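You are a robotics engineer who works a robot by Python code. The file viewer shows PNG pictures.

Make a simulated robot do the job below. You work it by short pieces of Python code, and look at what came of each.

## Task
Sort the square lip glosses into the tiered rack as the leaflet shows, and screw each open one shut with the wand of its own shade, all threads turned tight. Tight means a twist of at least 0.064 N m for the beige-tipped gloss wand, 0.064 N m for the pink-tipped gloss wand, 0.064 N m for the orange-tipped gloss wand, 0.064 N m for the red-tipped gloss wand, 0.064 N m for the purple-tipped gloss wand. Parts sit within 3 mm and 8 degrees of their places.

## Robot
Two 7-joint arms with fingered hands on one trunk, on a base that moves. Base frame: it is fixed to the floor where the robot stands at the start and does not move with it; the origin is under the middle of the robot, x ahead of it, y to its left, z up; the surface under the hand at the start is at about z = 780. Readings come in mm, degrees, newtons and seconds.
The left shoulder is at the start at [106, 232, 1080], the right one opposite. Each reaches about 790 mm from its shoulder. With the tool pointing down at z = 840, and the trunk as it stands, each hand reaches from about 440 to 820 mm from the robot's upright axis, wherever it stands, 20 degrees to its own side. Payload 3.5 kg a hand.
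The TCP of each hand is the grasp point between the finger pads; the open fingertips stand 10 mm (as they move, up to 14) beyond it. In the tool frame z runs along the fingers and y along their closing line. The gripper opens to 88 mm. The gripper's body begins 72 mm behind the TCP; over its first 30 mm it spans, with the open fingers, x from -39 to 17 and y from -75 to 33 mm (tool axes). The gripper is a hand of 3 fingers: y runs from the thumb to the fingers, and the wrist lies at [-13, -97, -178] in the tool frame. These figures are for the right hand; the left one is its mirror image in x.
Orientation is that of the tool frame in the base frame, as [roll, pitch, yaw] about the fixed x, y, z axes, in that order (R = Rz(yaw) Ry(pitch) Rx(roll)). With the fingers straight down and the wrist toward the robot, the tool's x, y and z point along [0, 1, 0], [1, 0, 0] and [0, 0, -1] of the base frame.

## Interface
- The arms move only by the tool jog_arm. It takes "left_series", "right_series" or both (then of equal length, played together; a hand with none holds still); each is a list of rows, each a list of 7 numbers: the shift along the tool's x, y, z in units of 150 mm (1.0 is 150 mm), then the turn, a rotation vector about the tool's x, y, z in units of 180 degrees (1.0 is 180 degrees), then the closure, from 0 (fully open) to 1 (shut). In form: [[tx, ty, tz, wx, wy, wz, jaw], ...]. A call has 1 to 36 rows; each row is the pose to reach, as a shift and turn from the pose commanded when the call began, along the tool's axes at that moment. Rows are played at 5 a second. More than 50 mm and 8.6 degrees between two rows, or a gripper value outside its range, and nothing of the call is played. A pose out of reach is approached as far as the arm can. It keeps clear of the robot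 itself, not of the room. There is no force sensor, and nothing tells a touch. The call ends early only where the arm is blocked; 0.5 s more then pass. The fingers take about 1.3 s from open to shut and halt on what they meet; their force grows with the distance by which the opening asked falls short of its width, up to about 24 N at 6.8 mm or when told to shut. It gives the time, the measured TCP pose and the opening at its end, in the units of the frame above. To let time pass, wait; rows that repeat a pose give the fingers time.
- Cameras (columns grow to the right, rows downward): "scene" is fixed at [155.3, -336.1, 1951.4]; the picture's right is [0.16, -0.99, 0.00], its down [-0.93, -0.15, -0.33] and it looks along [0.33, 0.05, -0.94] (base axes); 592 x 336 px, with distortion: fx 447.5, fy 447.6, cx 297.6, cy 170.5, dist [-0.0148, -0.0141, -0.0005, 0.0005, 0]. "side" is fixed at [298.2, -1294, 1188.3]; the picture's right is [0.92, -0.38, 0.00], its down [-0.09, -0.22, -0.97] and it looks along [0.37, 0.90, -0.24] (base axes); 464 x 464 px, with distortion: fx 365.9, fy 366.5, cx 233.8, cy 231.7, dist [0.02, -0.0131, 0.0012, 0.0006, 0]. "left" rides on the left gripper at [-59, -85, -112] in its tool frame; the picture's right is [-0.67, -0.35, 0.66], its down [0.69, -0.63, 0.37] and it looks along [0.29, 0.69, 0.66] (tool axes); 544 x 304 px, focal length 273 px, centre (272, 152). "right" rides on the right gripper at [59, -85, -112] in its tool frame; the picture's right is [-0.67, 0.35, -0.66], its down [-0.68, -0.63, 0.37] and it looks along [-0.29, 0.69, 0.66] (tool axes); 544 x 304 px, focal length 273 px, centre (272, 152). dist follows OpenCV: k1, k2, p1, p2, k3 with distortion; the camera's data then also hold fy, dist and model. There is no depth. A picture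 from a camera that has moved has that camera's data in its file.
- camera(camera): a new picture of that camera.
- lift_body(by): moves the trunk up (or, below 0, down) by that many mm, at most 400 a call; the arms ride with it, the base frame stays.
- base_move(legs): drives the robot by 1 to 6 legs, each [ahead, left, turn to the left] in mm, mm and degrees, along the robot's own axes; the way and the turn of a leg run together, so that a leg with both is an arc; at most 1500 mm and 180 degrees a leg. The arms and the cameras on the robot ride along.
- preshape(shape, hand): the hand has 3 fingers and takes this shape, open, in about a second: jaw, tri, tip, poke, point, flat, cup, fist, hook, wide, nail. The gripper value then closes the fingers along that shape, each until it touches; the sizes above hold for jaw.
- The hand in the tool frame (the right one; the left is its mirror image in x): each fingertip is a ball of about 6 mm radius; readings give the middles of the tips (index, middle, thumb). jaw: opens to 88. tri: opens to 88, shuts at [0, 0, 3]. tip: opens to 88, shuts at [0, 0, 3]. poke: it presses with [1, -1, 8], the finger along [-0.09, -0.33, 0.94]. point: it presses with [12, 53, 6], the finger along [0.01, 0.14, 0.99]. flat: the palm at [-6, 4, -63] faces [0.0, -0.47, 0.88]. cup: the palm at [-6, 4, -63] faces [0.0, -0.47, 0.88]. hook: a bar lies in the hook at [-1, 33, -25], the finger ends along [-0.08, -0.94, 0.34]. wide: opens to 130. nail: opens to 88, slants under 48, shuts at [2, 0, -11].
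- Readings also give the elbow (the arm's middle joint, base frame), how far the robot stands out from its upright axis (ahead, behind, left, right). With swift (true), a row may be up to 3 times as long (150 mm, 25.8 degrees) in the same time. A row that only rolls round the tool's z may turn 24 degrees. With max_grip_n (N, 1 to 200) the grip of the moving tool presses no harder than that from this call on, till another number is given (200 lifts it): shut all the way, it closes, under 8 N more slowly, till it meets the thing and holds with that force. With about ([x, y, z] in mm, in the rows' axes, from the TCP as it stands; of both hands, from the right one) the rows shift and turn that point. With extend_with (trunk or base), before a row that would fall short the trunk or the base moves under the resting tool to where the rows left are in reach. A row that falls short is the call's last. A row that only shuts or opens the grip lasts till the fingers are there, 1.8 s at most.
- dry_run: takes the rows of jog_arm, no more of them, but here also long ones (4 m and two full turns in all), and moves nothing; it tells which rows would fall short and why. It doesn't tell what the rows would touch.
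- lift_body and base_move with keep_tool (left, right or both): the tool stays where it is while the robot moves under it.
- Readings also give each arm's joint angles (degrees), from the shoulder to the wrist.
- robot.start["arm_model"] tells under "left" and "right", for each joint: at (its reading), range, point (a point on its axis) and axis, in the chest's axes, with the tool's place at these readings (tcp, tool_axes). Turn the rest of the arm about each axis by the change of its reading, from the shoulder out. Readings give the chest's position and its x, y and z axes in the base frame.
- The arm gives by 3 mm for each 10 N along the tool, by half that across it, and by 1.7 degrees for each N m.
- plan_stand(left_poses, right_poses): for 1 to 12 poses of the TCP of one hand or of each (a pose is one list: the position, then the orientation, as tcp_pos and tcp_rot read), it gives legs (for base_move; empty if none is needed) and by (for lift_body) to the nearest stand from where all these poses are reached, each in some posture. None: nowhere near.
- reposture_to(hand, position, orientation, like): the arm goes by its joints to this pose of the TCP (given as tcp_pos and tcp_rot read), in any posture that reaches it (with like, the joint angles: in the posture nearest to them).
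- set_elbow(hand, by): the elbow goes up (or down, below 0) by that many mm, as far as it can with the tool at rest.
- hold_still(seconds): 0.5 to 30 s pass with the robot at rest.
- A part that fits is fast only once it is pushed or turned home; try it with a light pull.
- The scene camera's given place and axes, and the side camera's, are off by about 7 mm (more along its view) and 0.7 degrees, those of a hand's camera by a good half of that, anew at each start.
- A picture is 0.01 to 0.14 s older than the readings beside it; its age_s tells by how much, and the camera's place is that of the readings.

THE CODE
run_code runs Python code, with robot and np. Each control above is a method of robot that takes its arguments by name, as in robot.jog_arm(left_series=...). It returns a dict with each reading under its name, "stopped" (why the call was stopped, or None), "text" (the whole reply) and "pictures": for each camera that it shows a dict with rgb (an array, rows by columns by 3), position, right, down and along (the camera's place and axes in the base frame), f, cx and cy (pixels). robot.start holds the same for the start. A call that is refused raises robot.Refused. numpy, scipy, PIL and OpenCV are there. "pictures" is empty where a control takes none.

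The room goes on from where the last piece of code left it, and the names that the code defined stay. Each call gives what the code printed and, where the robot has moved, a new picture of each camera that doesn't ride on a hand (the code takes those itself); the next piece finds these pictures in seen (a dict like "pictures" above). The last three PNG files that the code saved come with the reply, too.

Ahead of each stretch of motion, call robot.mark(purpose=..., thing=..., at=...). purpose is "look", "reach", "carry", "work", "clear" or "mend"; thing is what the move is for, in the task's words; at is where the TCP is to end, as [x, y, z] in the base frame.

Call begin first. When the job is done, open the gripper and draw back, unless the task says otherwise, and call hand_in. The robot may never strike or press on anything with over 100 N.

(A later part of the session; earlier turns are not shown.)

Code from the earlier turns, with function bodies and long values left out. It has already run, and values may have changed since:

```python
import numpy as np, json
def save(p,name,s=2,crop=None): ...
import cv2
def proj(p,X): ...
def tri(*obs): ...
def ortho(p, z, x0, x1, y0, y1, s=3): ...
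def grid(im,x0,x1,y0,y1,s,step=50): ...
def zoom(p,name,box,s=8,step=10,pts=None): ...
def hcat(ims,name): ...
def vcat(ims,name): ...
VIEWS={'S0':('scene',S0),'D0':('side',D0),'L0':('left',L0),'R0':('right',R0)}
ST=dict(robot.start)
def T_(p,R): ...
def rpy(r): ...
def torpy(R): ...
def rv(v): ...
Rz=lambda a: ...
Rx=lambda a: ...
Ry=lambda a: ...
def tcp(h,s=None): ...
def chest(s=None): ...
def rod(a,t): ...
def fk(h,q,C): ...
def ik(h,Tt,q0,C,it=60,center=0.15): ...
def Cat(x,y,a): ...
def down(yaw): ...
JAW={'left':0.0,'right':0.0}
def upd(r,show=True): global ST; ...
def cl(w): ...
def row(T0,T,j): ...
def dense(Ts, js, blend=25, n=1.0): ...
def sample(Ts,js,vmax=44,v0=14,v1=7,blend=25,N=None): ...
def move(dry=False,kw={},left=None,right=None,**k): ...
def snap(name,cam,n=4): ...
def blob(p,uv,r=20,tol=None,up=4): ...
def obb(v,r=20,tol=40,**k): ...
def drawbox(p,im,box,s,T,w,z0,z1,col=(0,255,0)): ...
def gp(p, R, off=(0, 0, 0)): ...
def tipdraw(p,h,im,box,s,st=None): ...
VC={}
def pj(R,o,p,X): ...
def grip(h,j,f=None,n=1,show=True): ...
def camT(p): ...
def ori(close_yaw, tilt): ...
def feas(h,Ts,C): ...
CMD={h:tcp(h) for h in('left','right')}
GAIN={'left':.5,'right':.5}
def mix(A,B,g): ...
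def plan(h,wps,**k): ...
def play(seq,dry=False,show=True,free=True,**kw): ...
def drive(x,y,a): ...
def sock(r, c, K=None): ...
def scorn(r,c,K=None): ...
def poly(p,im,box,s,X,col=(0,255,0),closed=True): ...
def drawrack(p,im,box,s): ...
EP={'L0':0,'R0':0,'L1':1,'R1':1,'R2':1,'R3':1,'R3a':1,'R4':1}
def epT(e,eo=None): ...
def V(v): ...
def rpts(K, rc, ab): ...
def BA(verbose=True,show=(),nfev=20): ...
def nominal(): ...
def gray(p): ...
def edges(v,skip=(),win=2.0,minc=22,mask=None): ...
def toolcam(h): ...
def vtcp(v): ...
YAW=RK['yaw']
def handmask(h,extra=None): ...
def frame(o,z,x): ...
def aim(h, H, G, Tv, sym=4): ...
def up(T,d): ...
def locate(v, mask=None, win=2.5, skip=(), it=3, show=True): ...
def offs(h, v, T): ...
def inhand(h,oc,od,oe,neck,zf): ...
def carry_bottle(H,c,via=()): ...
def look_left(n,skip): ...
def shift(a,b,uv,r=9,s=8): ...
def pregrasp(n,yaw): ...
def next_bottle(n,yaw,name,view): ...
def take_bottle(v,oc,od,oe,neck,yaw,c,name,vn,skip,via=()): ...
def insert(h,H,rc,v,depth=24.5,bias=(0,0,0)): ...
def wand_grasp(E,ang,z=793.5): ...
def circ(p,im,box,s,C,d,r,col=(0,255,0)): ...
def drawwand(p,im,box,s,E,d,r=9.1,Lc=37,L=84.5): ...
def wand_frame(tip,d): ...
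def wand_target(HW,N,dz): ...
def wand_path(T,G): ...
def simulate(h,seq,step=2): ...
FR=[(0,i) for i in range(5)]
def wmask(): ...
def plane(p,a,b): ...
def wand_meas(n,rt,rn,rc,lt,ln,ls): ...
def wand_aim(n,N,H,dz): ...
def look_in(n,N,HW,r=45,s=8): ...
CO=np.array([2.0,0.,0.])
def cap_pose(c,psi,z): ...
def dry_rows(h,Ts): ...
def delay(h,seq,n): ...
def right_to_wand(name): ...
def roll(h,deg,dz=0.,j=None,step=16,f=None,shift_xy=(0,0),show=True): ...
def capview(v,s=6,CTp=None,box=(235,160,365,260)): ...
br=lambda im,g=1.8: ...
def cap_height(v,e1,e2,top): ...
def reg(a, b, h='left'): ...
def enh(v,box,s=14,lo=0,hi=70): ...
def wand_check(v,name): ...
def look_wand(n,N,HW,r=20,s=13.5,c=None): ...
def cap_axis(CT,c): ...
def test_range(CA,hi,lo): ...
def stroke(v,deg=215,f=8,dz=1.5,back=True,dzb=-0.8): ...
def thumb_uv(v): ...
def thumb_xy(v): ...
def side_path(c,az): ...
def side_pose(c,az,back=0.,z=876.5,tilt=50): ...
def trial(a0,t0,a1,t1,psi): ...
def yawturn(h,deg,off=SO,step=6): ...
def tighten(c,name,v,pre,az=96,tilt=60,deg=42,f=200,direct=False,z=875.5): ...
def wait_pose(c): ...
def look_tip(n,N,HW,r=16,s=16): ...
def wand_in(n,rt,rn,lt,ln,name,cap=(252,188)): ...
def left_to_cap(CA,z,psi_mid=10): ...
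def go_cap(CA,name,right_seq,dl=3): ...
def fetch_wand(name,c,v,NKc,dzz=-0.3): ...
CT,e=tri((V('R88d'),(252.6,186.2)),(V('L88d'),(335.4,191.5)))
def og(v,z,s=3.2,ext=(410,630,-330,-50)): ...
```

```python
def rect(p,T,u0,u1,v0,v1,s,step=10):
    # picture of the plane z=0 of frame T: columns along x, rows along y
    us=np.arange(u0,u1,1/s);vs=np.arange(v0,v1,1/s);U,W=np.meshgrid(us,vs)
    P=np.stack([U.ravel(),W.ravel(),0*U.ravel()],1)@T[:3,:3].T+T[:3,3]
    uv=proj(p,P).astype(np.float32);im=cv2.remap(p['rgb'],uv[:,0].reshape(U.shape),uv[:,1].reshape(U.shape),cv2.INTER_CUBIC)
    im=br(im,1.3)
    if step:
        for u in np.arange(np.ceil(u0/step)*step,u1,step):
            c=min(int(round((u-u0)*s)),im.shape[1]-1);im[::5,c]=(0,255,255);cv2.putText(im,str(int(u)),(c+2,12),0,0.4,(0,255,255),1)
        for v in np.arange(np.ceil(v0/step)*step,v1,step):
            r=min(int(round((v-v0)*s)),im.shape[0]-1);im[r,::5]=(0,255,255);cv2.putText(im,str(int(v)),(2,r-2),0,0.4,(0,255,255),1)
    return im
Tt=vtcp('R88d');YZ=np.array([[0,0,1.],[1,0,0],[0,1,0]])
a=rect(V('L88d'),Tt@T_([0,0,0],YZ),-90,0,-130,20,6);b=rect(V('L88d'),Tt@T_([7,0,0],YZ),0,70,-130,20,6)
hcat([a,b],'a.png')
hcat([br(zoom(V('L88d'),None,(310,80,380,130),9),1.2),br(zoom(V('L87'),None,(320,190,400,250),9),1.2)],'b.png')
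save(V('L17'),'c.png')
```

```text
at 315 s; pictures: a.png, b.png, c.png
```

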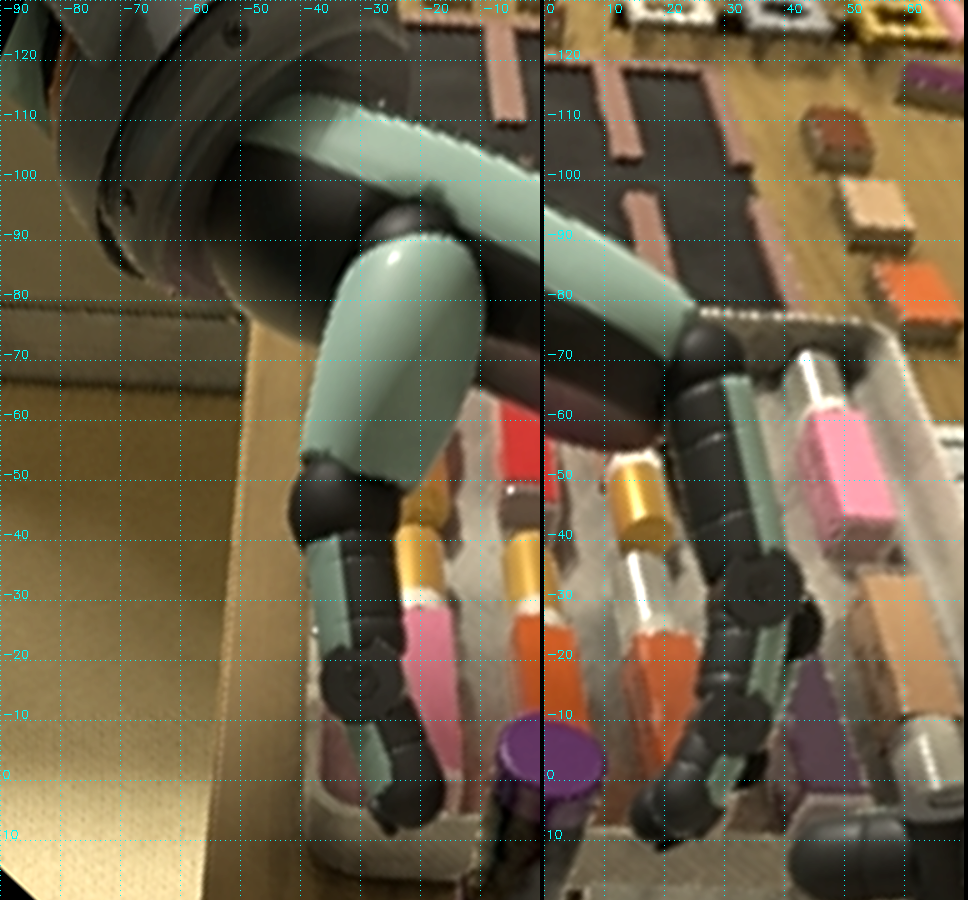

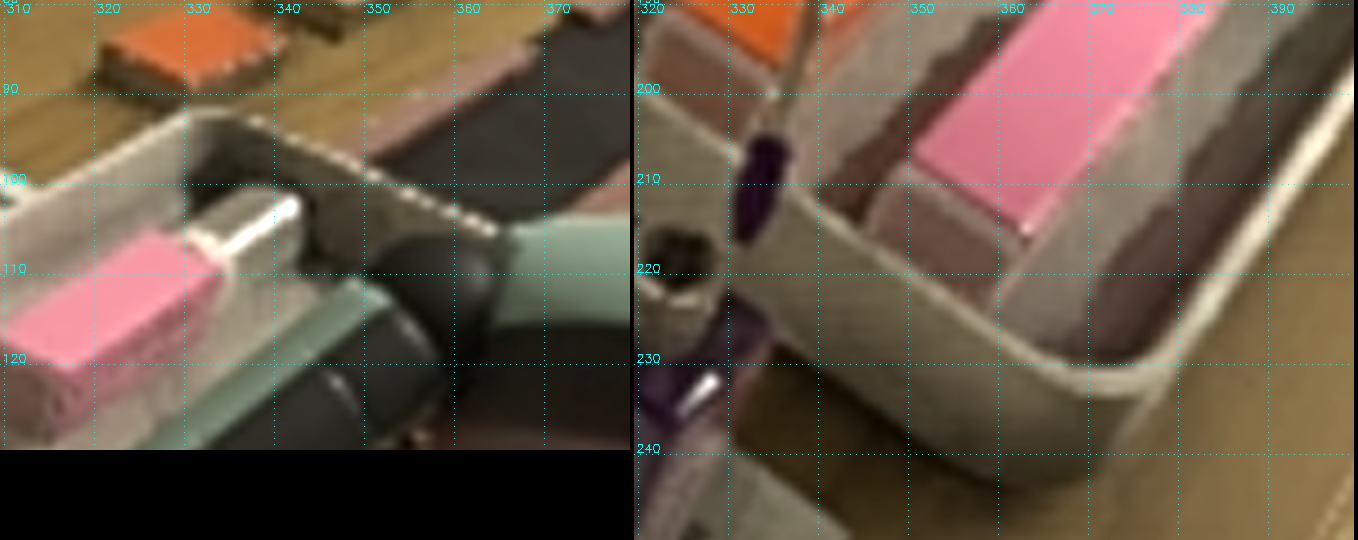

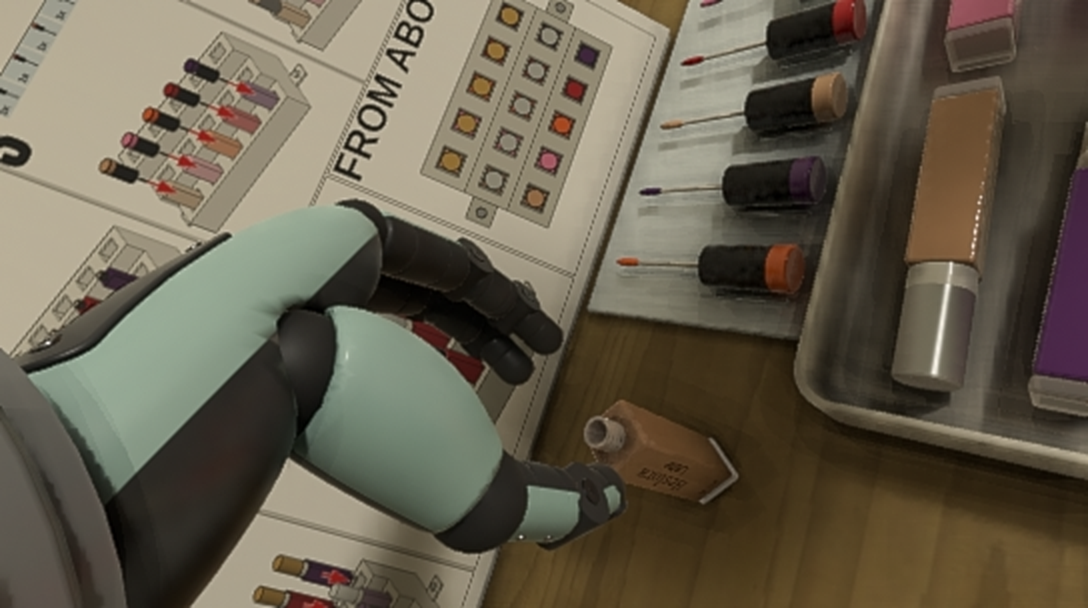

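```python
ims=[]
for v in('R10','L17','L71'):
    ims.append(hcat([og(v,z,5,(520,625,-125,-50)) for z in(805,)],None))
hcat(ims,'a.png')
hcat([og('R0',792,7,(410,625,-330,-190)),og('R10',792,7,(410,625,-200,-60))],'b.png')
print(VC['L71'],VC.get('L17'))
```

```text
[-0.    0.    0.    0.48  0.3  -0.11] [-0.    0.   -0.    0.11  0.04  0.46]
at 315 s; pictures: a.png, b.png
```

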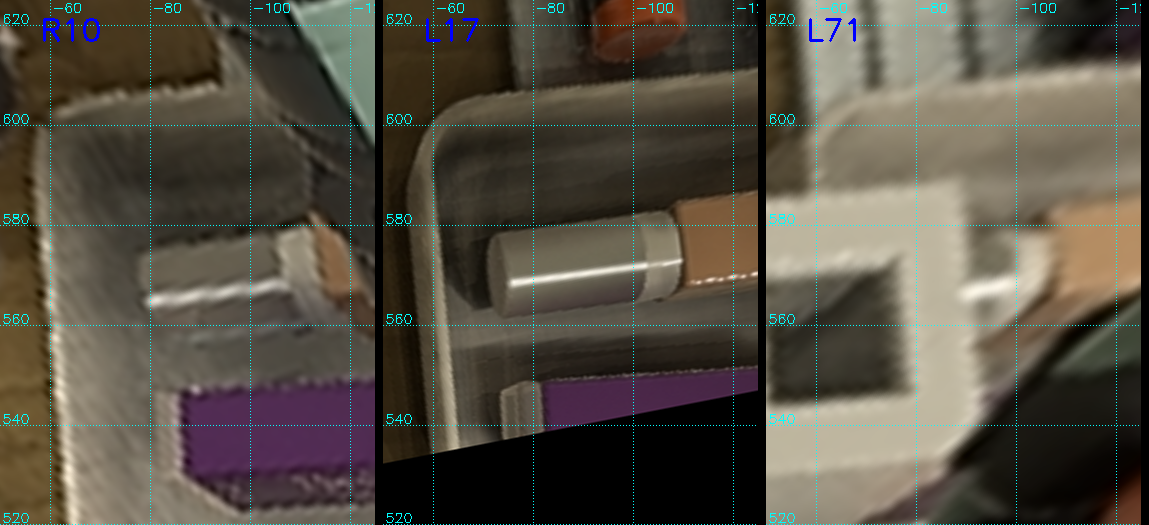

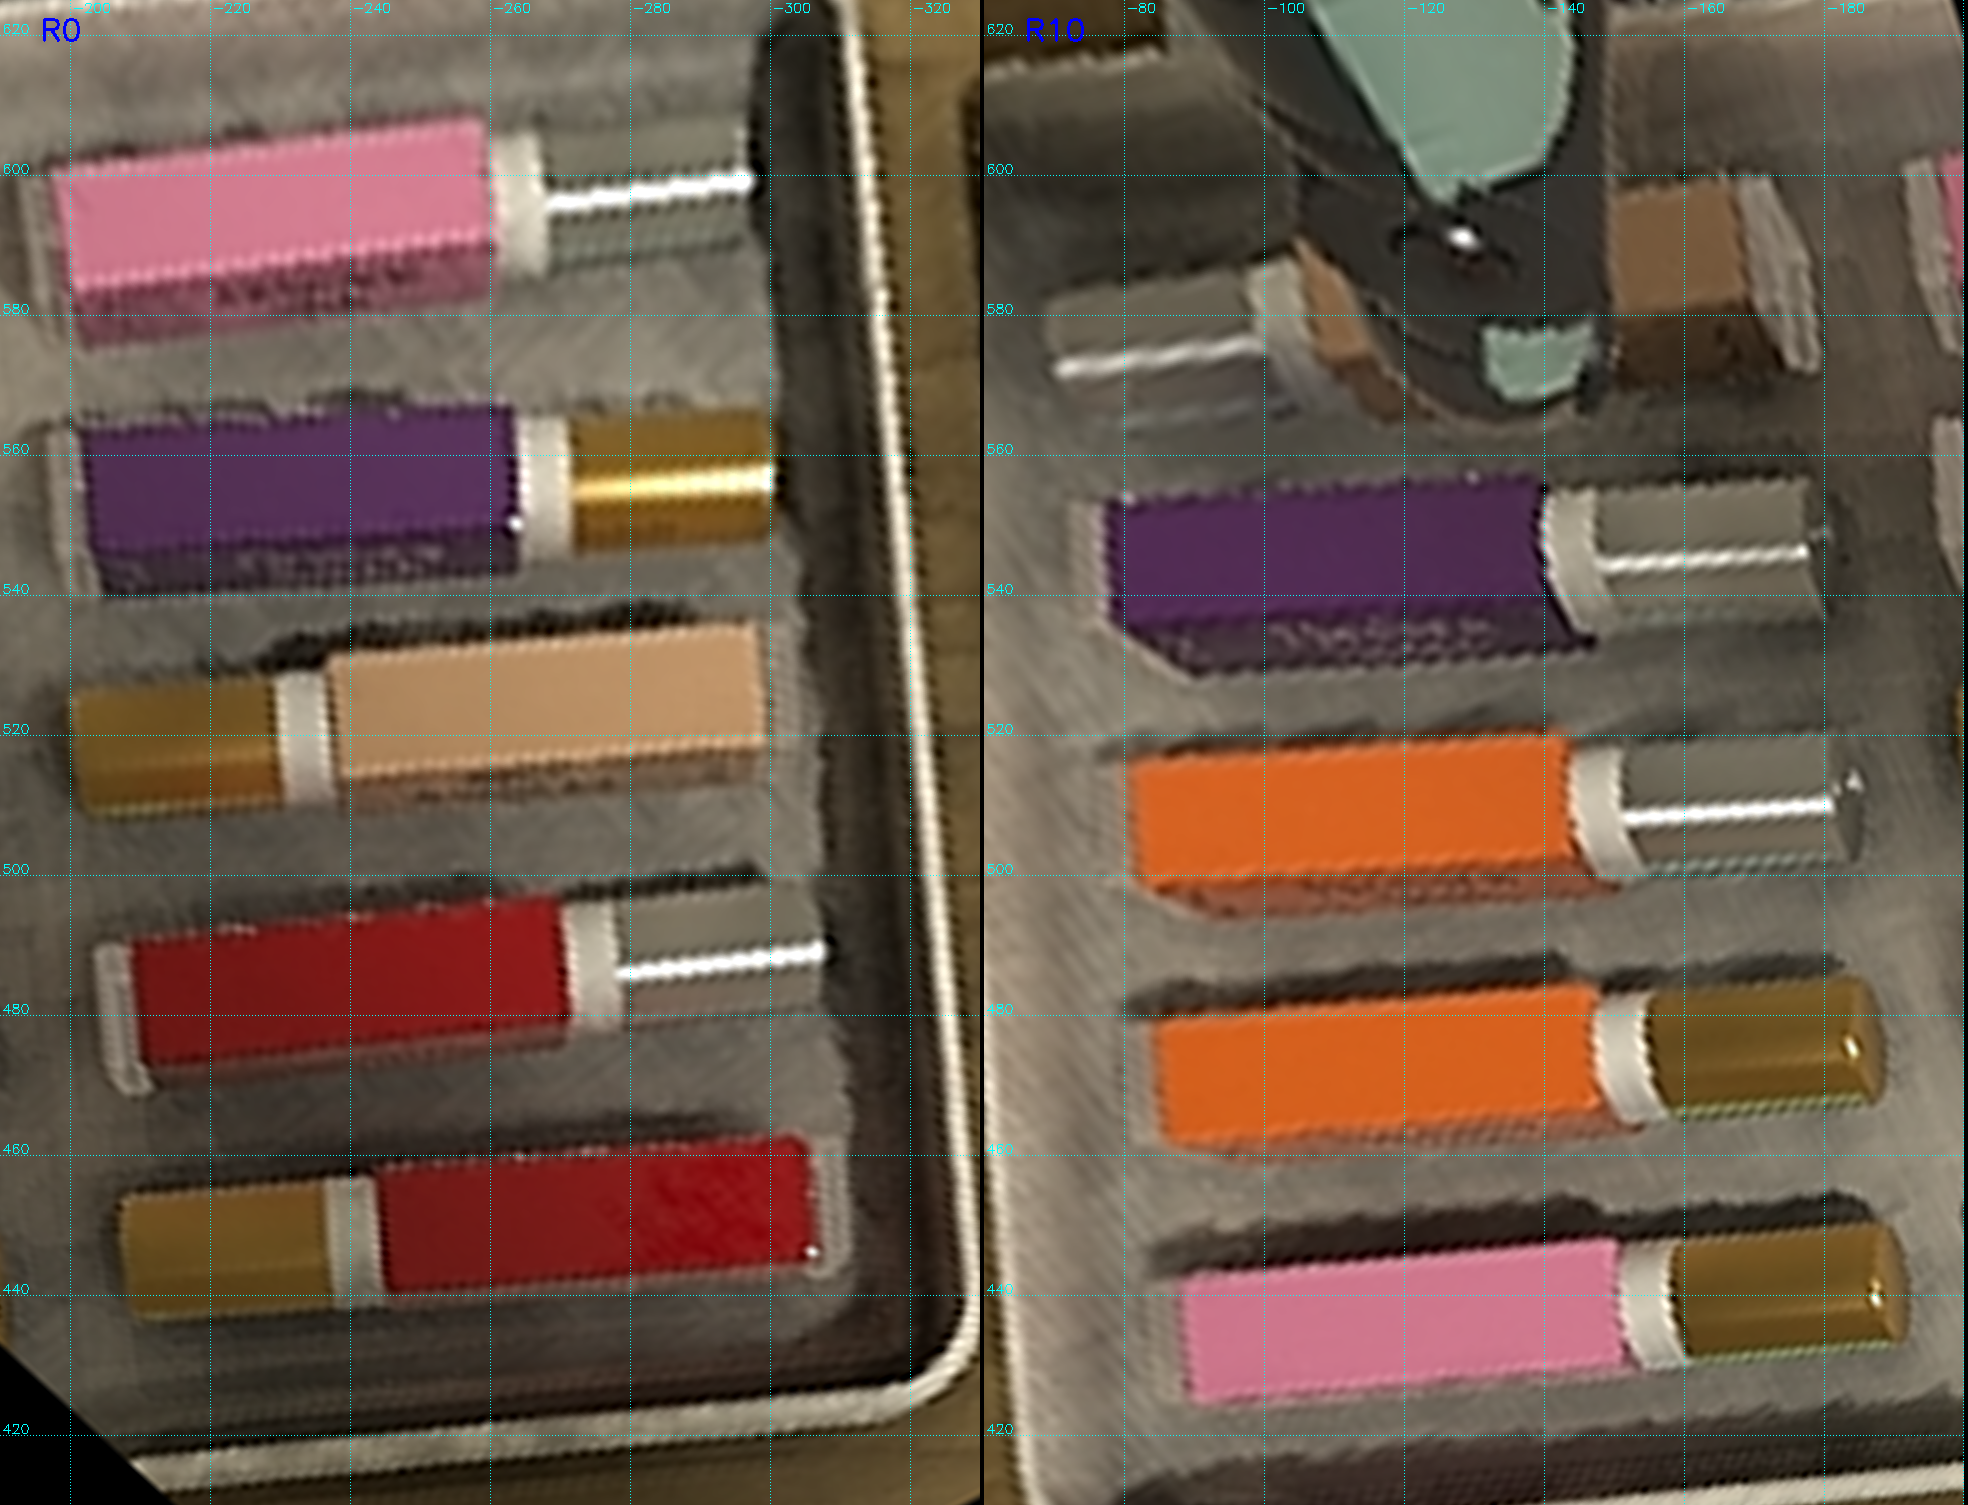

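```python
# cap-end centre (x,y), direction angle (deg), side of cap (+1 left, -1 right), socket
TB={'beige-silver':(573.0,-76.0,7.0,1,(1,0)),'pink-silver':(599.4,-297.4,6.3,-1,(1,1)),'orange-silver':(511.2,-183.0,4.6,-1,(1,2)),'red-silver':(490.0,-307.9,5.7,-1,(1,3)),'purple-silver':(546.8,-180.1,3.0,-1,(1,4)),
'beige-gold':(517.1,-200.7,4.4,1,(2,0)),'pink-gold':(441.7,-189.7,5.1,-1,(2,1)),'orange-gold':(476.5,-186.3,4.8,-1,(2,2)),'red-gold':(445.3,-207.4,4.3,1,(2,3)),'purple-gold':(557.2,-300.3,3.3,-1,(2,4))}
CA=cap_axis(CT,4);CA[2]=892.3
T=CMD['right'];RW=gp([432,-160,958],ori(YAW+4,56))
rs=plan('right',[up(T,[2,-32,28]),(RW,cl(30))],blend=15)
print(go_cap(CA,'purple',rs))
snap('R89','right')
hcat([capview('L89',CTp=CA),zoom(V('R89'),None,(0,0,544,304),2,50,pts=proj(V('R89'),[sock(1,0)[:3,3],up(sock(1,0),70)[:3,3]]))],'a.png')
print((vtcp('L89')@np.append(CO,1))[:3]-CA)
```

```text
10 left hand would fall short: row 17, 18, 19, 20, 34 (row 17: the arm would meet the robot's body; short by 17.0 mm and 4.0 degrees; another posture of the arm reaches the last pose; with extend_with th
-20 left hand would fall short: row 18, 19, 20, 21, 35 (row 18: the arm would meet the robot's body; short by 17.0 mm and 4.0 degrees; another posture of the arm reaches the last pose; with extend_with th
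30 left hand would fall short: row 15, 16, 17, 18, 19, 33 (row 15: the arm would meet the robot's body; short by 3.0 mm and 2.0 degrees; another posture of the arm reaches the last pose; with extend_with
-40 left hand would fall short: row 18, 19, 20, 21, 35 (row 18: the arm would meet the robot's body; short by 22.0 mm and 9.0 degrees; another posture of the arm reaches the last pose; with extend_with th
False
few edges 0
[ 6.43 61.34 24.95]
at 315 s; pictures: scene, side, a.png
```

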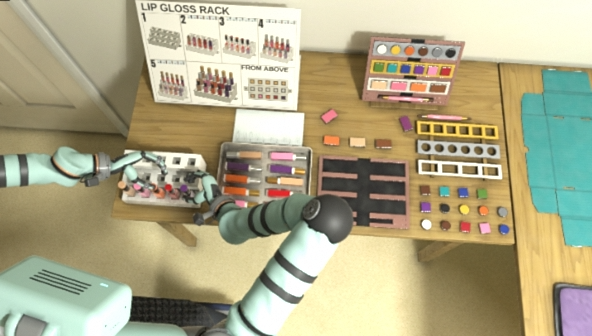

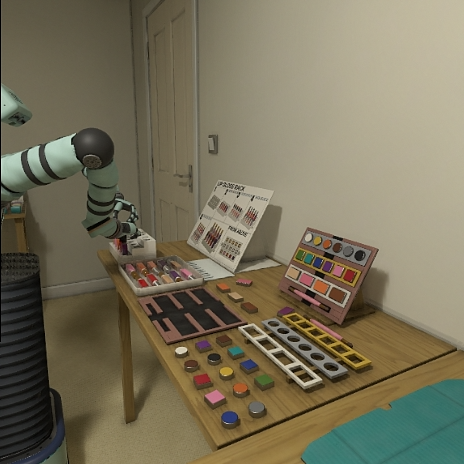

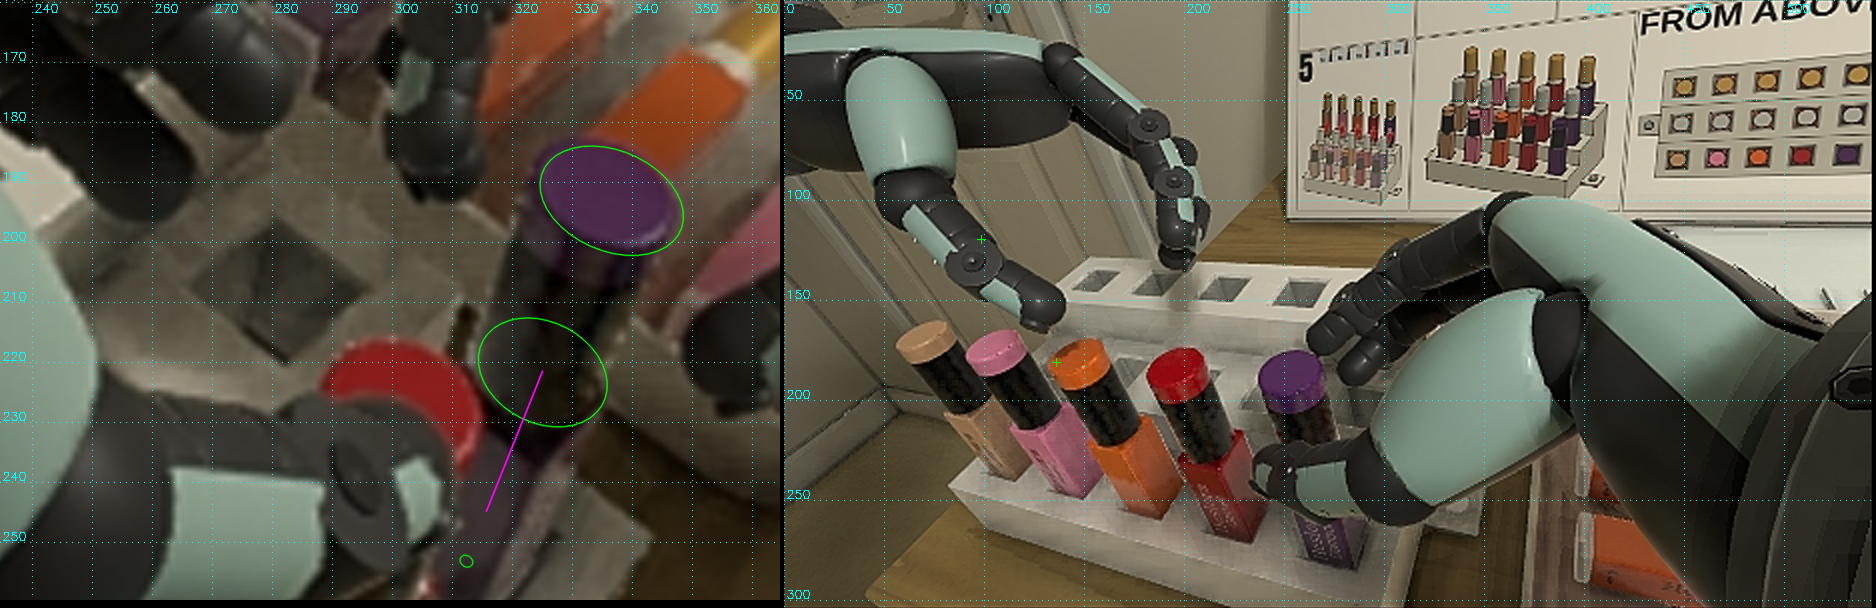

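```python
for ps in(55,48,40,30):
    PS0=ps
    for pm in(10,30):
        ls=left_to_cap(CA,CA[2]-7.5,pm)
        ext=[(cap_pose(CA,a,884),0.6) for a in list(np.linspace(PS0,-150,9))+list(np.linspace(-150,PS0,7))]
        k=[ls[i] for i in np.unique(np.linspace(0,len(ls)-1,min(len(ls),19)).round().astype(int))]+ext
        print(ps,pm,robot.dry_run(left_series=[row(CMD['left'],*x) for x in k])['text'][:200])
print(ST['chest position'],ST['trunk travel left (down, up)'])
```

```text
55 10 every row is in reach
left fingertips at the last pose, as now bent (base frame): [[449.0, 3.0, 881.0], [437.0, 12.0, 881.0], [420.0, -29.0, 881.0]]
55 30 every row is in reach
left fingertips at the last pose, as now bent (base frame): [[449.0, 3.0, 881.0], [437.0, 12.0, 881.0], [420.0, -29.0, 881.0]]
48 10 every row is in reach
left fingertips at the last pose, as now bent (base frame): [[450.0, 1.0, 881.0], [440.0, 11.0, 881.0], [418.0, -28.0, 881.0]]
48 30 every row is in reach
left fingertips at the last pose, as now bent (base frame): [[450.0, 1.0, 881.0], [440.0, 11.0, 881.0], [418.0, -28.0, 881.0]]
40 10 every row is in reach
left fingertips at the last pose, as now bent (base frame): [[452.0, -2.0, 881.0], [443.0, 10.0, 881.0], [416.0, -26.0, 881.0]]
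40 30 every row is in reach
left fingertips at the last pose, as now bent (base frame): [[452.0, -2.0, 881.0], [443.0, 10.0, 881.0], [416.0, -26.0, 881.0]]
30 10 every row is in reach
left fingertips at the last pose, as now bent (base frame): [[453.0, -6.0, 881.0], [446.0, 8.0, 881.0], [413.0, -23.0, 881.0]]
30 30 every row is in reach
left fingertips at the last pose, as now bent (base frame): [[453.0, -6.0, 881.0], [446.0, 8.0, 881.0], [413.0, -23.0, 881.0]]
[6.5, -3.7, 1065.7] [-148.0, 307.0]
at 315 s; pictures: scene, side
```

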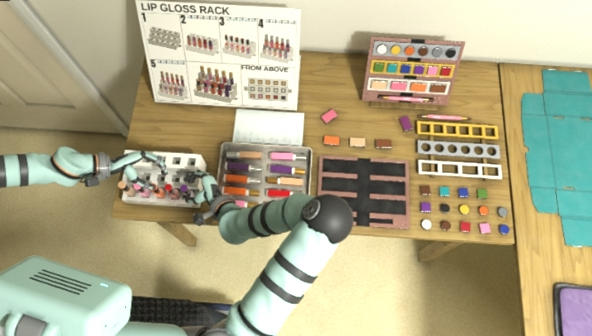

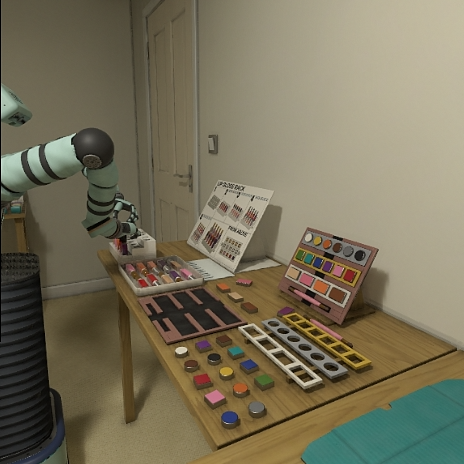

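```python
PS0=50
def go_cap(CA,name,right_seq,dl=3,pm=10):
    ls=left_to_cap(CA,CA[2]-7.5,pm)
    seq={'right':right_seq,'left':delay('left',ls,dl)}
    if 'every row' not in play(seq,dry=True)['text']: return False
    robot.mark(purpose='reach',thing=name+'-tipped gloss wand',at=[float(CA[0]),float(CA[1]),float(CA[2]-7.5)])
    play(seq);return True
T=CMD['right'];RW=gp([435,-190,950],ori(YAW+6,54))
rs=plan('right',[up(T,[2,-32,28]),(RW,cl(30))],blend=15)
print(go_cap(CA,'purple',rs))
snap('R89','right')
hcat([capview('L89',CTp=CA),zoom(V('R89'),None,(0,0,544,304),2,50,pts=proj(V('R89'),[sock(1,0)[:3,3],up(sock(1,0),70)[:3,3]]))],'a.png')
print((vtcp('L89')@np.append(CO,1))[:3]-CA)
```

```text
19 rows; every row is in reach
left fingertips at the last pose, as now bent (base frame): [[450.0, 1.0, 882.0], [439.0, 12.0, 882.0], [419.0, -28.0, 882.0]]
right fingertips at the last pose, as now bent (base frame): [[455.0, -180.0, 951.0], [457.0, -189.0, 939.0], [412.0, -194.0, 948.0]]
STOPPED stopped in row 15 (left hand): the arm was blocked (arm near the robot's body); the commanded pose is now the measured one t: 320.2
left_tcp_pos: [432.2, -5.3, 917.3]
left_tcp_rot: [-179.9, -0.4, 120.3]
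left_grip_width: 30.1
left_shape: jaw
left_fingertips: [[-4.6, 21.3, 3.1], [10.5, 21.2, 3.0], [-0.1, -22.4, 2.4]]
left_joint angles: [167.7, 15.4, -128.6, 105.0, 131.0, -60.6, 136.6]
left_elbow: [210.8, 129.1, 1287.9]
right_tcp_pos: [435.7, -193.3, 948.9]
right_tcp_rot: [180.0, -54.2, 101.4]
right_grip_width: 30.8
right_shape: jaw
right_fingertips: [[5.5, 21.2, 3.2], [-10.7, 21.3, 3.3], [0.2, -21.9, 2.2]]
right_joint angles: [157.4, 120.3, -147.0, 129.2, 136.0, -29.2, 31.1]
right_elbow: [136.1, -523.7, 1085.7]
left
Traceback (most recent call last):
  File "code119", line 10, in <module>
    print(go_cap(CA,'purple',rs))
          ~~~~~~^^^^^^^^^^^^^^^^
  File "code119", line 7, in go_cap
    play(seq);return True
    ~~~~^^^^^
  File "code19", line 25, in play
    raise RuntimeError('stopped')
RuntimeError: stopped
at 320 s; pictures: scene, side
```

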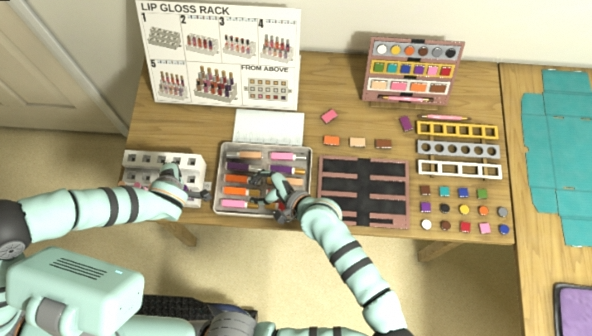

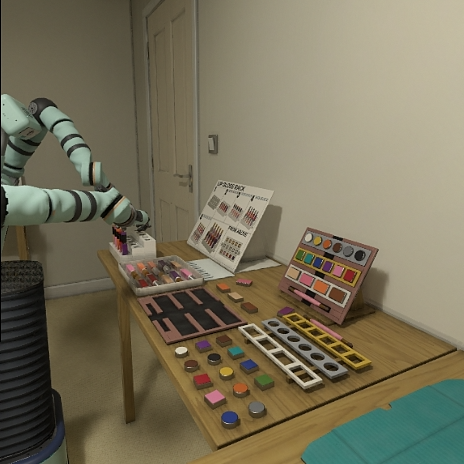

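```python
print(ST['text'][:2500])
for h in('left','right'):
    q=np.array(ST[h+'_joint angles']);q,e,P=ik(h,tcp(h),q,chest(),it=20,center=.0);print(np.round(P));print(np.linalg.norm(P[3]-P[1]),np.linalg.norm(P[5]-P[3]))
print([(j['range']) for j in robot.start['arm_model']['left']['joints']] if 'joints' in robot.start['arm_model']['left'] else robot.start['arm_model']['left'])
```

```text
t: 320.2
left_tcp_pos: [432.2, -5.3, 917.3]
left_tcp_rot: [-179.9, -0.4, 120.3]
left_grip_width: 30.1
left_shape: jaw
left_fingertips: [[-4.6, 21.3, 3.1], [10.5, 21.2, 3.0], [-0.1, -22.4, 2.4]]
left_joint angles: [167.7, 15.4, -128.6, 105.0, 131.0, -60.6, 136.6]
left_elbow: [210.8, 129.1, 1287.9]
right_tcp_pos: [435.7, -193.3, 948.9]
right_tcp_rot: [180.0, -54.2, 101.4]
right_grip_width: 30.8
right_shape: jaw
right_fingertips: [[5.5, 21.2, 3.2], [-10.7, 21.3, 3.3], [0.2, -21.9, 2.2]]
right_joint angles: [157.4, 120.3, -147.0, 129.2, 136.0, -29.2, 31.1]
right_elbow: [136.1, -523.7, 1085.7]
left joints allow a turn about the tool's z of: [170.0, 0.0]
right joints allow a turn about the tool's z of: [110.0, 0.0]
trunk travel left (down, up): [-120.0, 334.0]
robot x, y, heading: [-46.1, -7.0, 5.9]
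stands out: [520.0, 238.0, 297.0, 601.0]
chest position: [17.3, -4.7, 1032.6]
chest axes: [[0.9511, 0.0983, -0.2927], [-0.1022, 0.9948, 0.002], [0.2914, 0.028, 0.9562]]
stopped in row 15 (left hand): the arm was blocked (arm near the robot's body); the commanded pose is now the measured one
[[  34.  172. 1023.]
 [  43.  229. 1057.]
 [  90.  204. 1131.]
 [ 213.  127. 1286.]
 [ 267.   64. 1238.]
 [ 343.  -44. 1095.]
 [ 371.  -27. 1051.]]
302.52233744495567 287.3336725636089
[[  69. -172. 1022.]
 [  93. -226. 1054.]
 [  99. -316. 1067.]
 [ 139. -523. 1093.]
 [ 226. -486. 1078.]
 [ 371. -361. 1043.]
 [ 396. -320. 1017.]]
302.5600518173743 287.35825335733887
{'at': [112.08, 56.28, -56.75, 108.96, 119.75, -123.67, 117.83], 'range': [[-66.0, 170.0], [-23.0, 147.0], [-147.0, 147.0], [2.0, 144.0], [-164.0, 164.0], [-164.0, 164.0], [-172.0, 172.0]], 'point': [[35.8, 173.9, 0.3], [54.2, 233.2, 26.5], [119.1, 279.9, 68.7], [278.4, 364.8, 181.2], [303.6, 284.1, 226.6], [309.9, 99.2, 286.2], [352.9, 99.2, 251.8]], 'axis': [[0.0009, -0.9556, -0.2947], [-0.3792, -0.273, 0.8841], [-0.7177, -0.5164, -0.4673], [0.6374, -0.2166, -0.7395], [-0.0323, 0.9513, -0.3065], [-0.8688, 0.4041, -0.2862], [-0.7811, 0.0007, 0.6244]], 'slides': [False, False, False, False, False, False, False], 'tcp': [447.9, 86.4, 137.9], 'tool_axes': [[0.0001, 1.0, -0.0009], [0.9688, 0.0001, 0.248], [0.248, -0.0009, -0.9688]]}
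at 320 s; pictures: none, as the robot has not moved
```

```python
robot.mark(purpose='mend',thing='purple-tipped gloss wand',at=tcp('left')[:3,3].tolist())
r=upd(robot.lift_body(by=55,keep_tool='both'))
print(r['text'][-500:])
for h in CMD: CMD[h]=tcp(h);GAIN[h]=.5
JAW['left']=cl(29);JAW['right']=cl(30)
for ps in(50,40,30):
    ext=[cap_pose(CA,ps,905),cap_pose(CA,ps,885)]+[cap_pose(CA,a,884) for a in list(np.linspace(ps,-150,9))+list(np.linspace(-150,ps,7))]
    print(ps,dry_rows('left',ext)[:250])
```

```text
t 321.3 stopped None
left [432.2, -5.0, 917.1] [-179.9, -0.4, 120.3] w 30.1 q [166.4, 14.6, -129.0, 104.7, 130.0, -59.6, 137.0]
right [435.6, -193.2, 948.8] [180.0, -54.2, 101.4] w 30.8 q [153.0, 117.6, -146.1, 128.8, 141.0, -25.7, 24.2]
 [180.0, -54.2, 101.4]
right_grip_width: 30.8
right_shape: jaw
right_fingertips: [[5.5, 21.2, 3.2], [-10.7, 21.3, 3.3], [0.2, -21.9, 2.2]]
right_joint angles: [153.0, 117.6, -146.1, 128.8, 141.0, -25.7, 24.2]
right_elbow: [140.3, -523.3, 1103.2]
trunk travel left (down, up): [-126.0, 328.0]
robot x, y, heading: [-46.1, -7.0, 5.9]
stands out: [520.0, 238.0, 298.0, 600.0]
chest position: [13.3, -3.8, 1039.4]
chest axes: [[0.954, 0.0986, -0.283], [-0.1023, 0.9948, 0.0019], [0.2817, 0.0271, 0.9591]]
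50 left hand would fall short: row 11, 12, 13 (row 11: the arm would meet the robot's body; short by 1.0 mm and 145.0 degrees; another posture of the arm reaches the last pose; with extend_with the robot looks for a place from which the rows are in reac
40 left hand would fall short: row 11, 12, 13 (row 11: the arm would meet the robot's body; short by 1.0 mm and 146.0 degrees; another posture of the arm reaches the last pose; with extend_with the robot looks for a place from which the rows are in reac
30 left hand would fall short: row 11, 12, 13 (row 11: the arm would meet the robot's body; short by 0.0 mm and 146.0 degrees; another posture of the arm reaches the last pose; with extend_with the robot looks for a place from which the rows are in reac
at 321 s; pictures: scene, side
```

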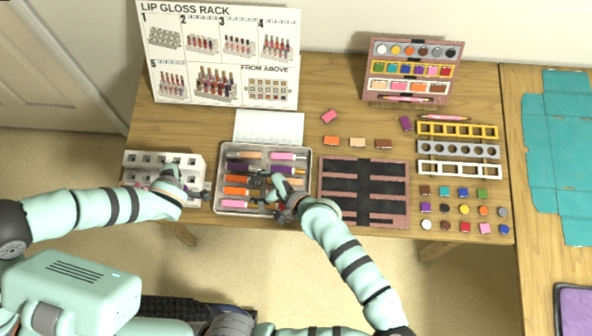

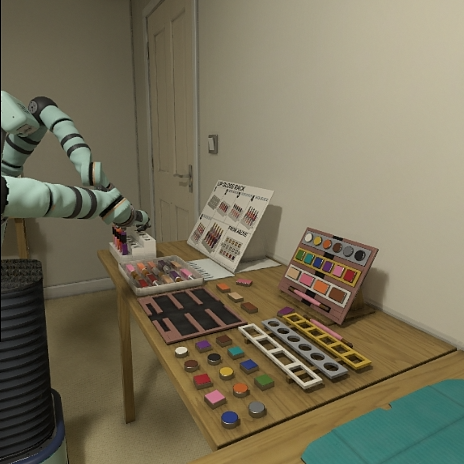

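```python
print(r['text'][:900]);print([k for k in r])
```

```text
t: 321.3
left_tcp_pos: [432.2, -5.0, 917.1]
left_tcp_rot: [-179.9, -0.4, 120.3]
left_grip_width: 30.1
left_shape: jaw
left_fingertips: [[-4.6, 21.3, 3.1], [10.5, 21.2, 3.0], [-0.1, -22.4, 2.4]]
left_joint angles: [166.4, 14.6, -129.0, 104.7, 130.0, -59.6, 137.0]
left_elbow: [209.9, 126.7, 1294.2]
left hand out of reach, approached as far as the arm can: row 1
right_tcp_pos: [435.6, -193.2, 948.8]
right_tcp_rot: [180.0, -54.2, 101.4]
right_grip_width: 30.8
right_shape: jaw
right_fingertips: [[5.5, 21.2, 3.2], [-10.7, 21.3, 3.3], [0.2, -21.9, 2.2]]
right_joint angles: [153.0, 117.6, -146.1, 128.8, 141.0, -25.7, 24.2]
right_elbow: [140.3, -523.3, 1103.2]
trunk travel left (down, up): [-126.0, 328.0]
robot x, y, heading: [-46.1, -7.0, 5.9]
stands out: [520.0, 238.0, 298.0, 600.0]
chest position: [13.3, -3.8, 1039.4]
chest axes: [[0.954, 0.0986, -0.283], [-0.1023, 0.9948, 0.0019], [0.2817, 0.
['stopped', 'text', 't', 'left_tcp_pos', 'left_tcp_rot', 'left_grip_width', 'left_shape', 'left_fingertips', 'left_joint angles', 'left_elbow', 'left hand out of reach, approached as far as the arm can', 'right_tcp_pos', 'right_tcp_rot', 'right_grip_width', 'right_shape', 'right_fingertips', 'right_joint angles', 'right_elbow', 'trunk travel left (down, up)', 'robot x, y, heading', 'stands out', 'chest position', 'chest axes', 'pictures']
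at 321 s; pictures: none, as the robot has not moved
```

```python
r=upd(robot.set_elbow(hand='left',by=-45))
print(ST['left_elbow'],ST['chest position'])
for h in CMD: CMD[h]=tcp(h)
for ps in(50,40):
    ext=[cap_pose(CA,ps,905),cap_pose(CA,ps,885)]+[cap_pose(CA,a,884) for a in list(np.linspace(ps,-148,9))+list(np.linspace(-148,ps,7))]
    print(ps,dry_rows('left',ext)[:250])
```

```text
t 322.4 stopped None
left [431.7, -5.0, 917.6] [-180.0, -0.3, 120.3] w 30.1 q [147.5, 25.6, -108.9, 105.4, 120.2, -88.1, 153.6]
right [435.3, -193.3, 949.0] [180.0, -54.3, 101.4] w 30.8 q [153.1, 117.6, -146.5, 128.7, 141.2, -25.5, 23.7]
[281.4, 195.8, 1247.1] [14.4, -5.0, 1040.4]
50 every row is in reach
left fingertips at the last pose, as now bent (base frame): [[451.0, 2.0, 882.0], [440.0, 12.0, 882.0], [420.0, -27.0, 882.0]]
40 every row is in reach
left fingertips at the last pose, as now bent (base frame): [[453.0, -1.0, 882.0], [443.0, 10.0, 882.0], [417.0, -25.0, 882.0]]
at 322 s; pictures: scene, side
```

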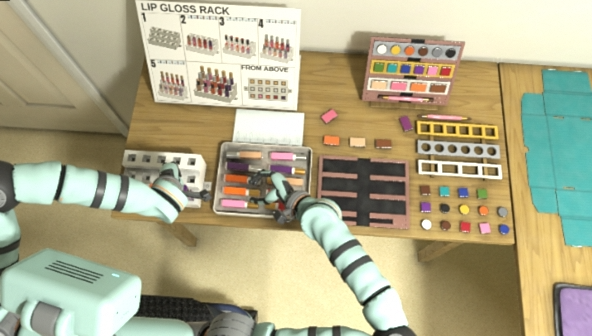

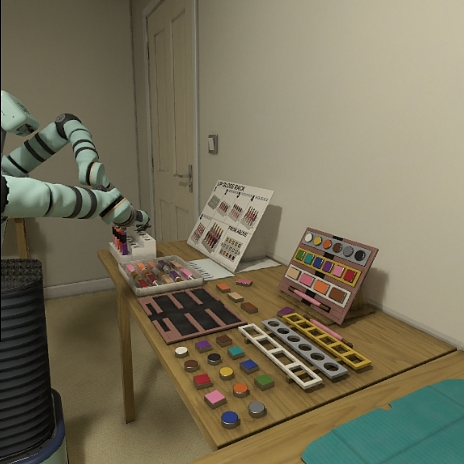

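```python
PS0=45
robot.mark(purpose='reach',thing='purple-tipped gloss wand',at=[float(CA[0]),float(CA[1]),float(CA[2]-7.5)])
move(left=[cap_pose(CA,PS0,905),cap_pose(CA,PS0,CA[2]-7.5)],blend=6)
snap('R89','right')
hcat([capview('L89',CTp=CA),zoom(V('R89'),None,(0,0,544,304),2,50,pts=proj(V('R89'),[sock(1,0)[:3,3],up(sock(1,0),70)[:3,3]]))],'a.png')
print((vtcp('L89')@np.append(CO,1))[:3]-CA,ST['chest position'])
```

```text
left t 323.8 n 5 pos [432.7 -10.3 884.9] err [-0.2  1.3  0.1] [-0.07  0.07 -0.4 ] w 30.1 q [ 148.   17. -114.   98.  129.  -89.  164.] elb [ 284.  152. 1232.]
L89 edges 30 rms 0.35 d [ 0.06 -0.07 -0.03] [-0.88 -0.4   0.12] tcp [433.43 -10.34 884.39]
[ 0.53  1.27 -7.91] [14.9, -5.1, 1040.3]
at 324 s; pictures: scene, side, a.png
```

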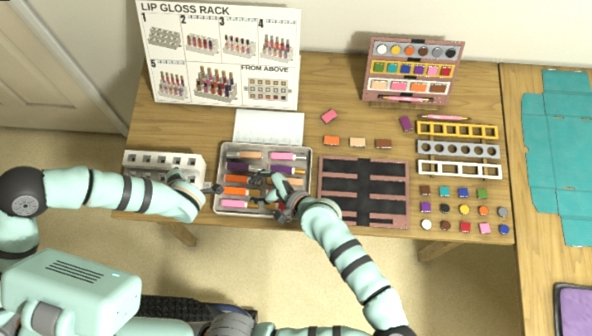

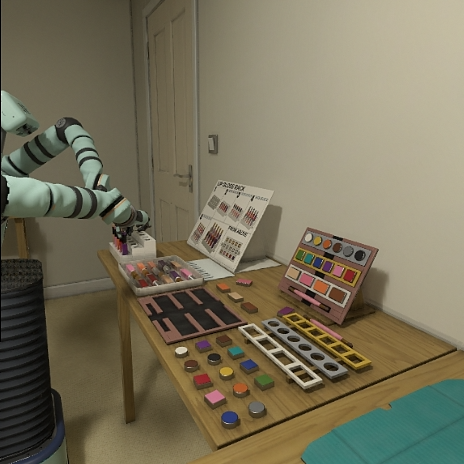

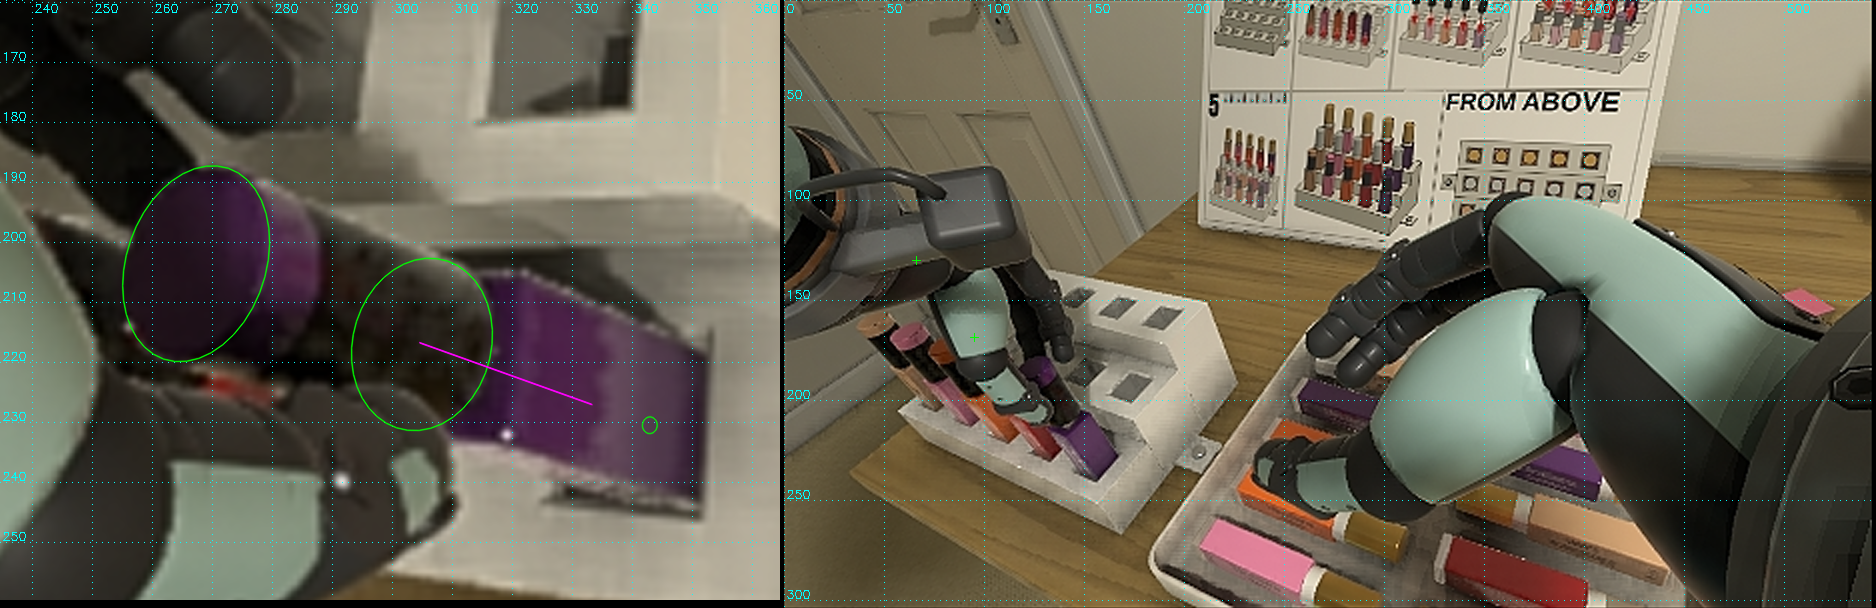

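```python
robot.mark(purpose='work',thing='purple-tipped gloss wand',at=[float(CA[0]),float(CA[1]),881.0])
stroke('L90',deg=197,dz=1.9,dzb=-1)
stroke('L91',deg=197,dz=1.2,dzb=-0.8)
stroke('L92',deg=194,f=12,dz=1.0,back=False)
box=(235,150,345,260)
hcat([br(zoom(V(v),None,box,3.3,0),1.2) for v in ('L90a','L90b','L91b','L92a','L92b')],'a.png');print(ST['chest position'])
```

```text
t 328.6 axis at [432.42 -11.07 883.41] err [ 1.04 -1.54  0.45] [-0.37  0.09 -0.3 ] w 9.4 [[-6.1, 8.7, 3.5], [8.9, 11.8, 2.4], [-0.8, -13.0, 2.6]] q [ 104.   26.  -69.   70.  164. -116.  -51.] None
thumb shift (array([ 1, -3]), 0.91)
t 332.3 axis at [432.69  -9.29 884.18] err [1.3  0.25 0.25] [-0.46 -0.25  0.2 ] w 24.9 [[-5.2, 18.9, 3.1], [9.9, 19.4, 3.1], [-0.3, -20.2, 2.3]] q [ 141.   19. -108.   99.  126.  -98.  170.] None
t 336.9 axis at [432.52  -9.78 883.42] err [ 1.14 -0.24  0.65] [-0.64  0.18 -0.4 ] w 7.8 [[-4.4, 6.3, 3.1], [9.3, 12.6, 2.8], [-1.4, -11.4, 1.9]] q [ 104.   26.  -70.   70.  164. -115.  -52.] None
thumb shift (array([ 0, -2]), 0.82)
t 340.7 axis at [432.09 -11.38 883.6 ] err [ 0.7  -1.85  0.05] [-0.25  0.11 -0.1 ] w 24.2 [[-4.7, 18.9, 3.0], [9.4, 19.5, 4.3], [-0.2, -20.1, 2.9]] q [ 142.   19. -108.   98.  127.  -97.  169.] None
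t 345.2 axis at [431.52  -9.32 882.1 ] err [ 0.13  0.22 -0.45] [-0.2   0.17 -0.1 ] w 6.3 [[-5.2, 5.6, 1.7], [9.5, 11.3, 3.1], [-3.7, -7.0, 2.4]] q [ 104.   28.  -70.   72.  162. -112.  -51.] None
thumb shift (array([6, 8]), 0.42)
[14.7, -4.3, 1040.4]
at 345 s; pictures: scene, side, a.png
```

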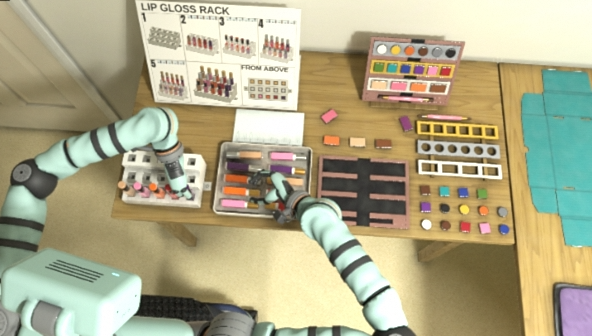

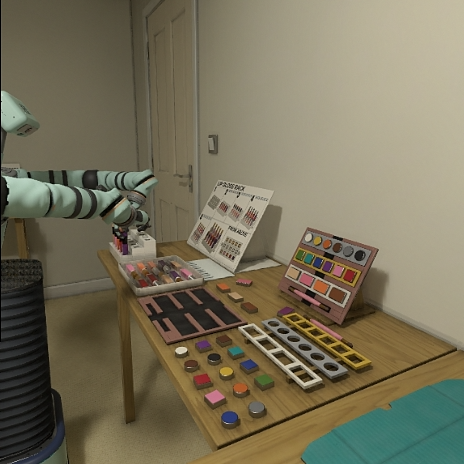

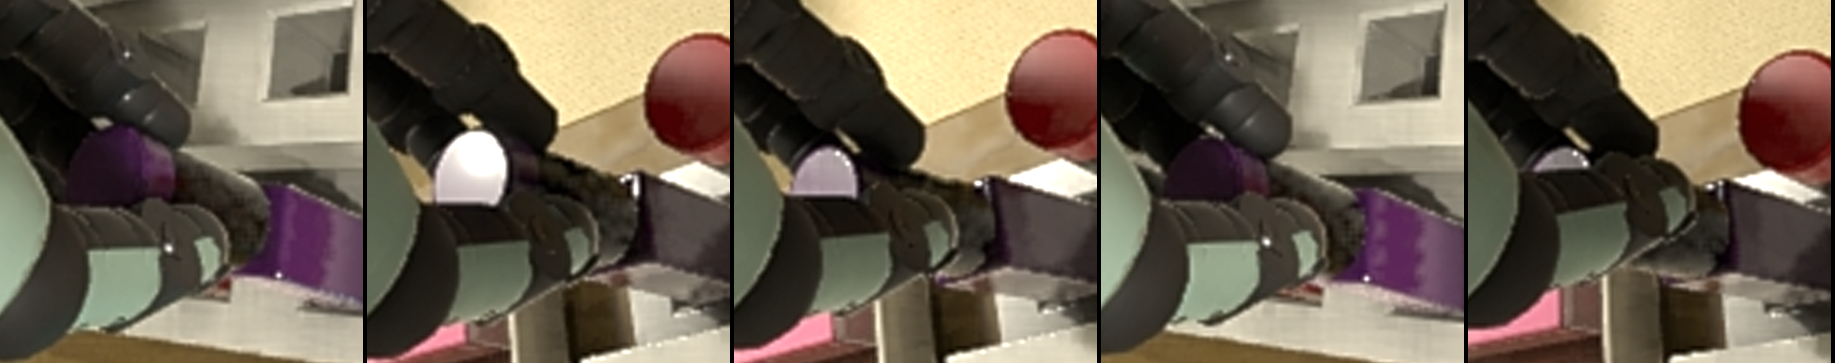

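```python
grip('left',cl(30))
snap('L93','left',6);snap('R93','right',6)
locate('R93',handmask('right'),skip=FR)
p=V('L93');box=(245,150,365,250);a=br(zoom(p,None,box,6),1.3)
for k in(3,4): drawwand(p,a,box,6,[*sock(0,k)[:2,3],887],[0,0,-1],8.9,35,84)
p=V('R93');box=(70,150,190,250);b=br(zoom(p,None,box,6),1.3)
for k in(2,3,4): drawwand(p,b,box,6,[*sock(0,k)[:2,3],887],[0,0,-1],8.9,35,84)
hcat([a,b],'a.png')
```

```text
left w 29.8 [[-4.8, 20.1, 3.6], [9.4, 20.8, 3.6], [-0.7, -20.6, 1.9]] [430.6  -7.7 882. ] None
R93 edges 51 rms 0.61 d [ 0.04 -0.02 -0.04] [-0.18 -0.19  0.01] tcp [ 436.77 -191.36  947.85]
at 347 s; pictures: scene, side, a.png
```

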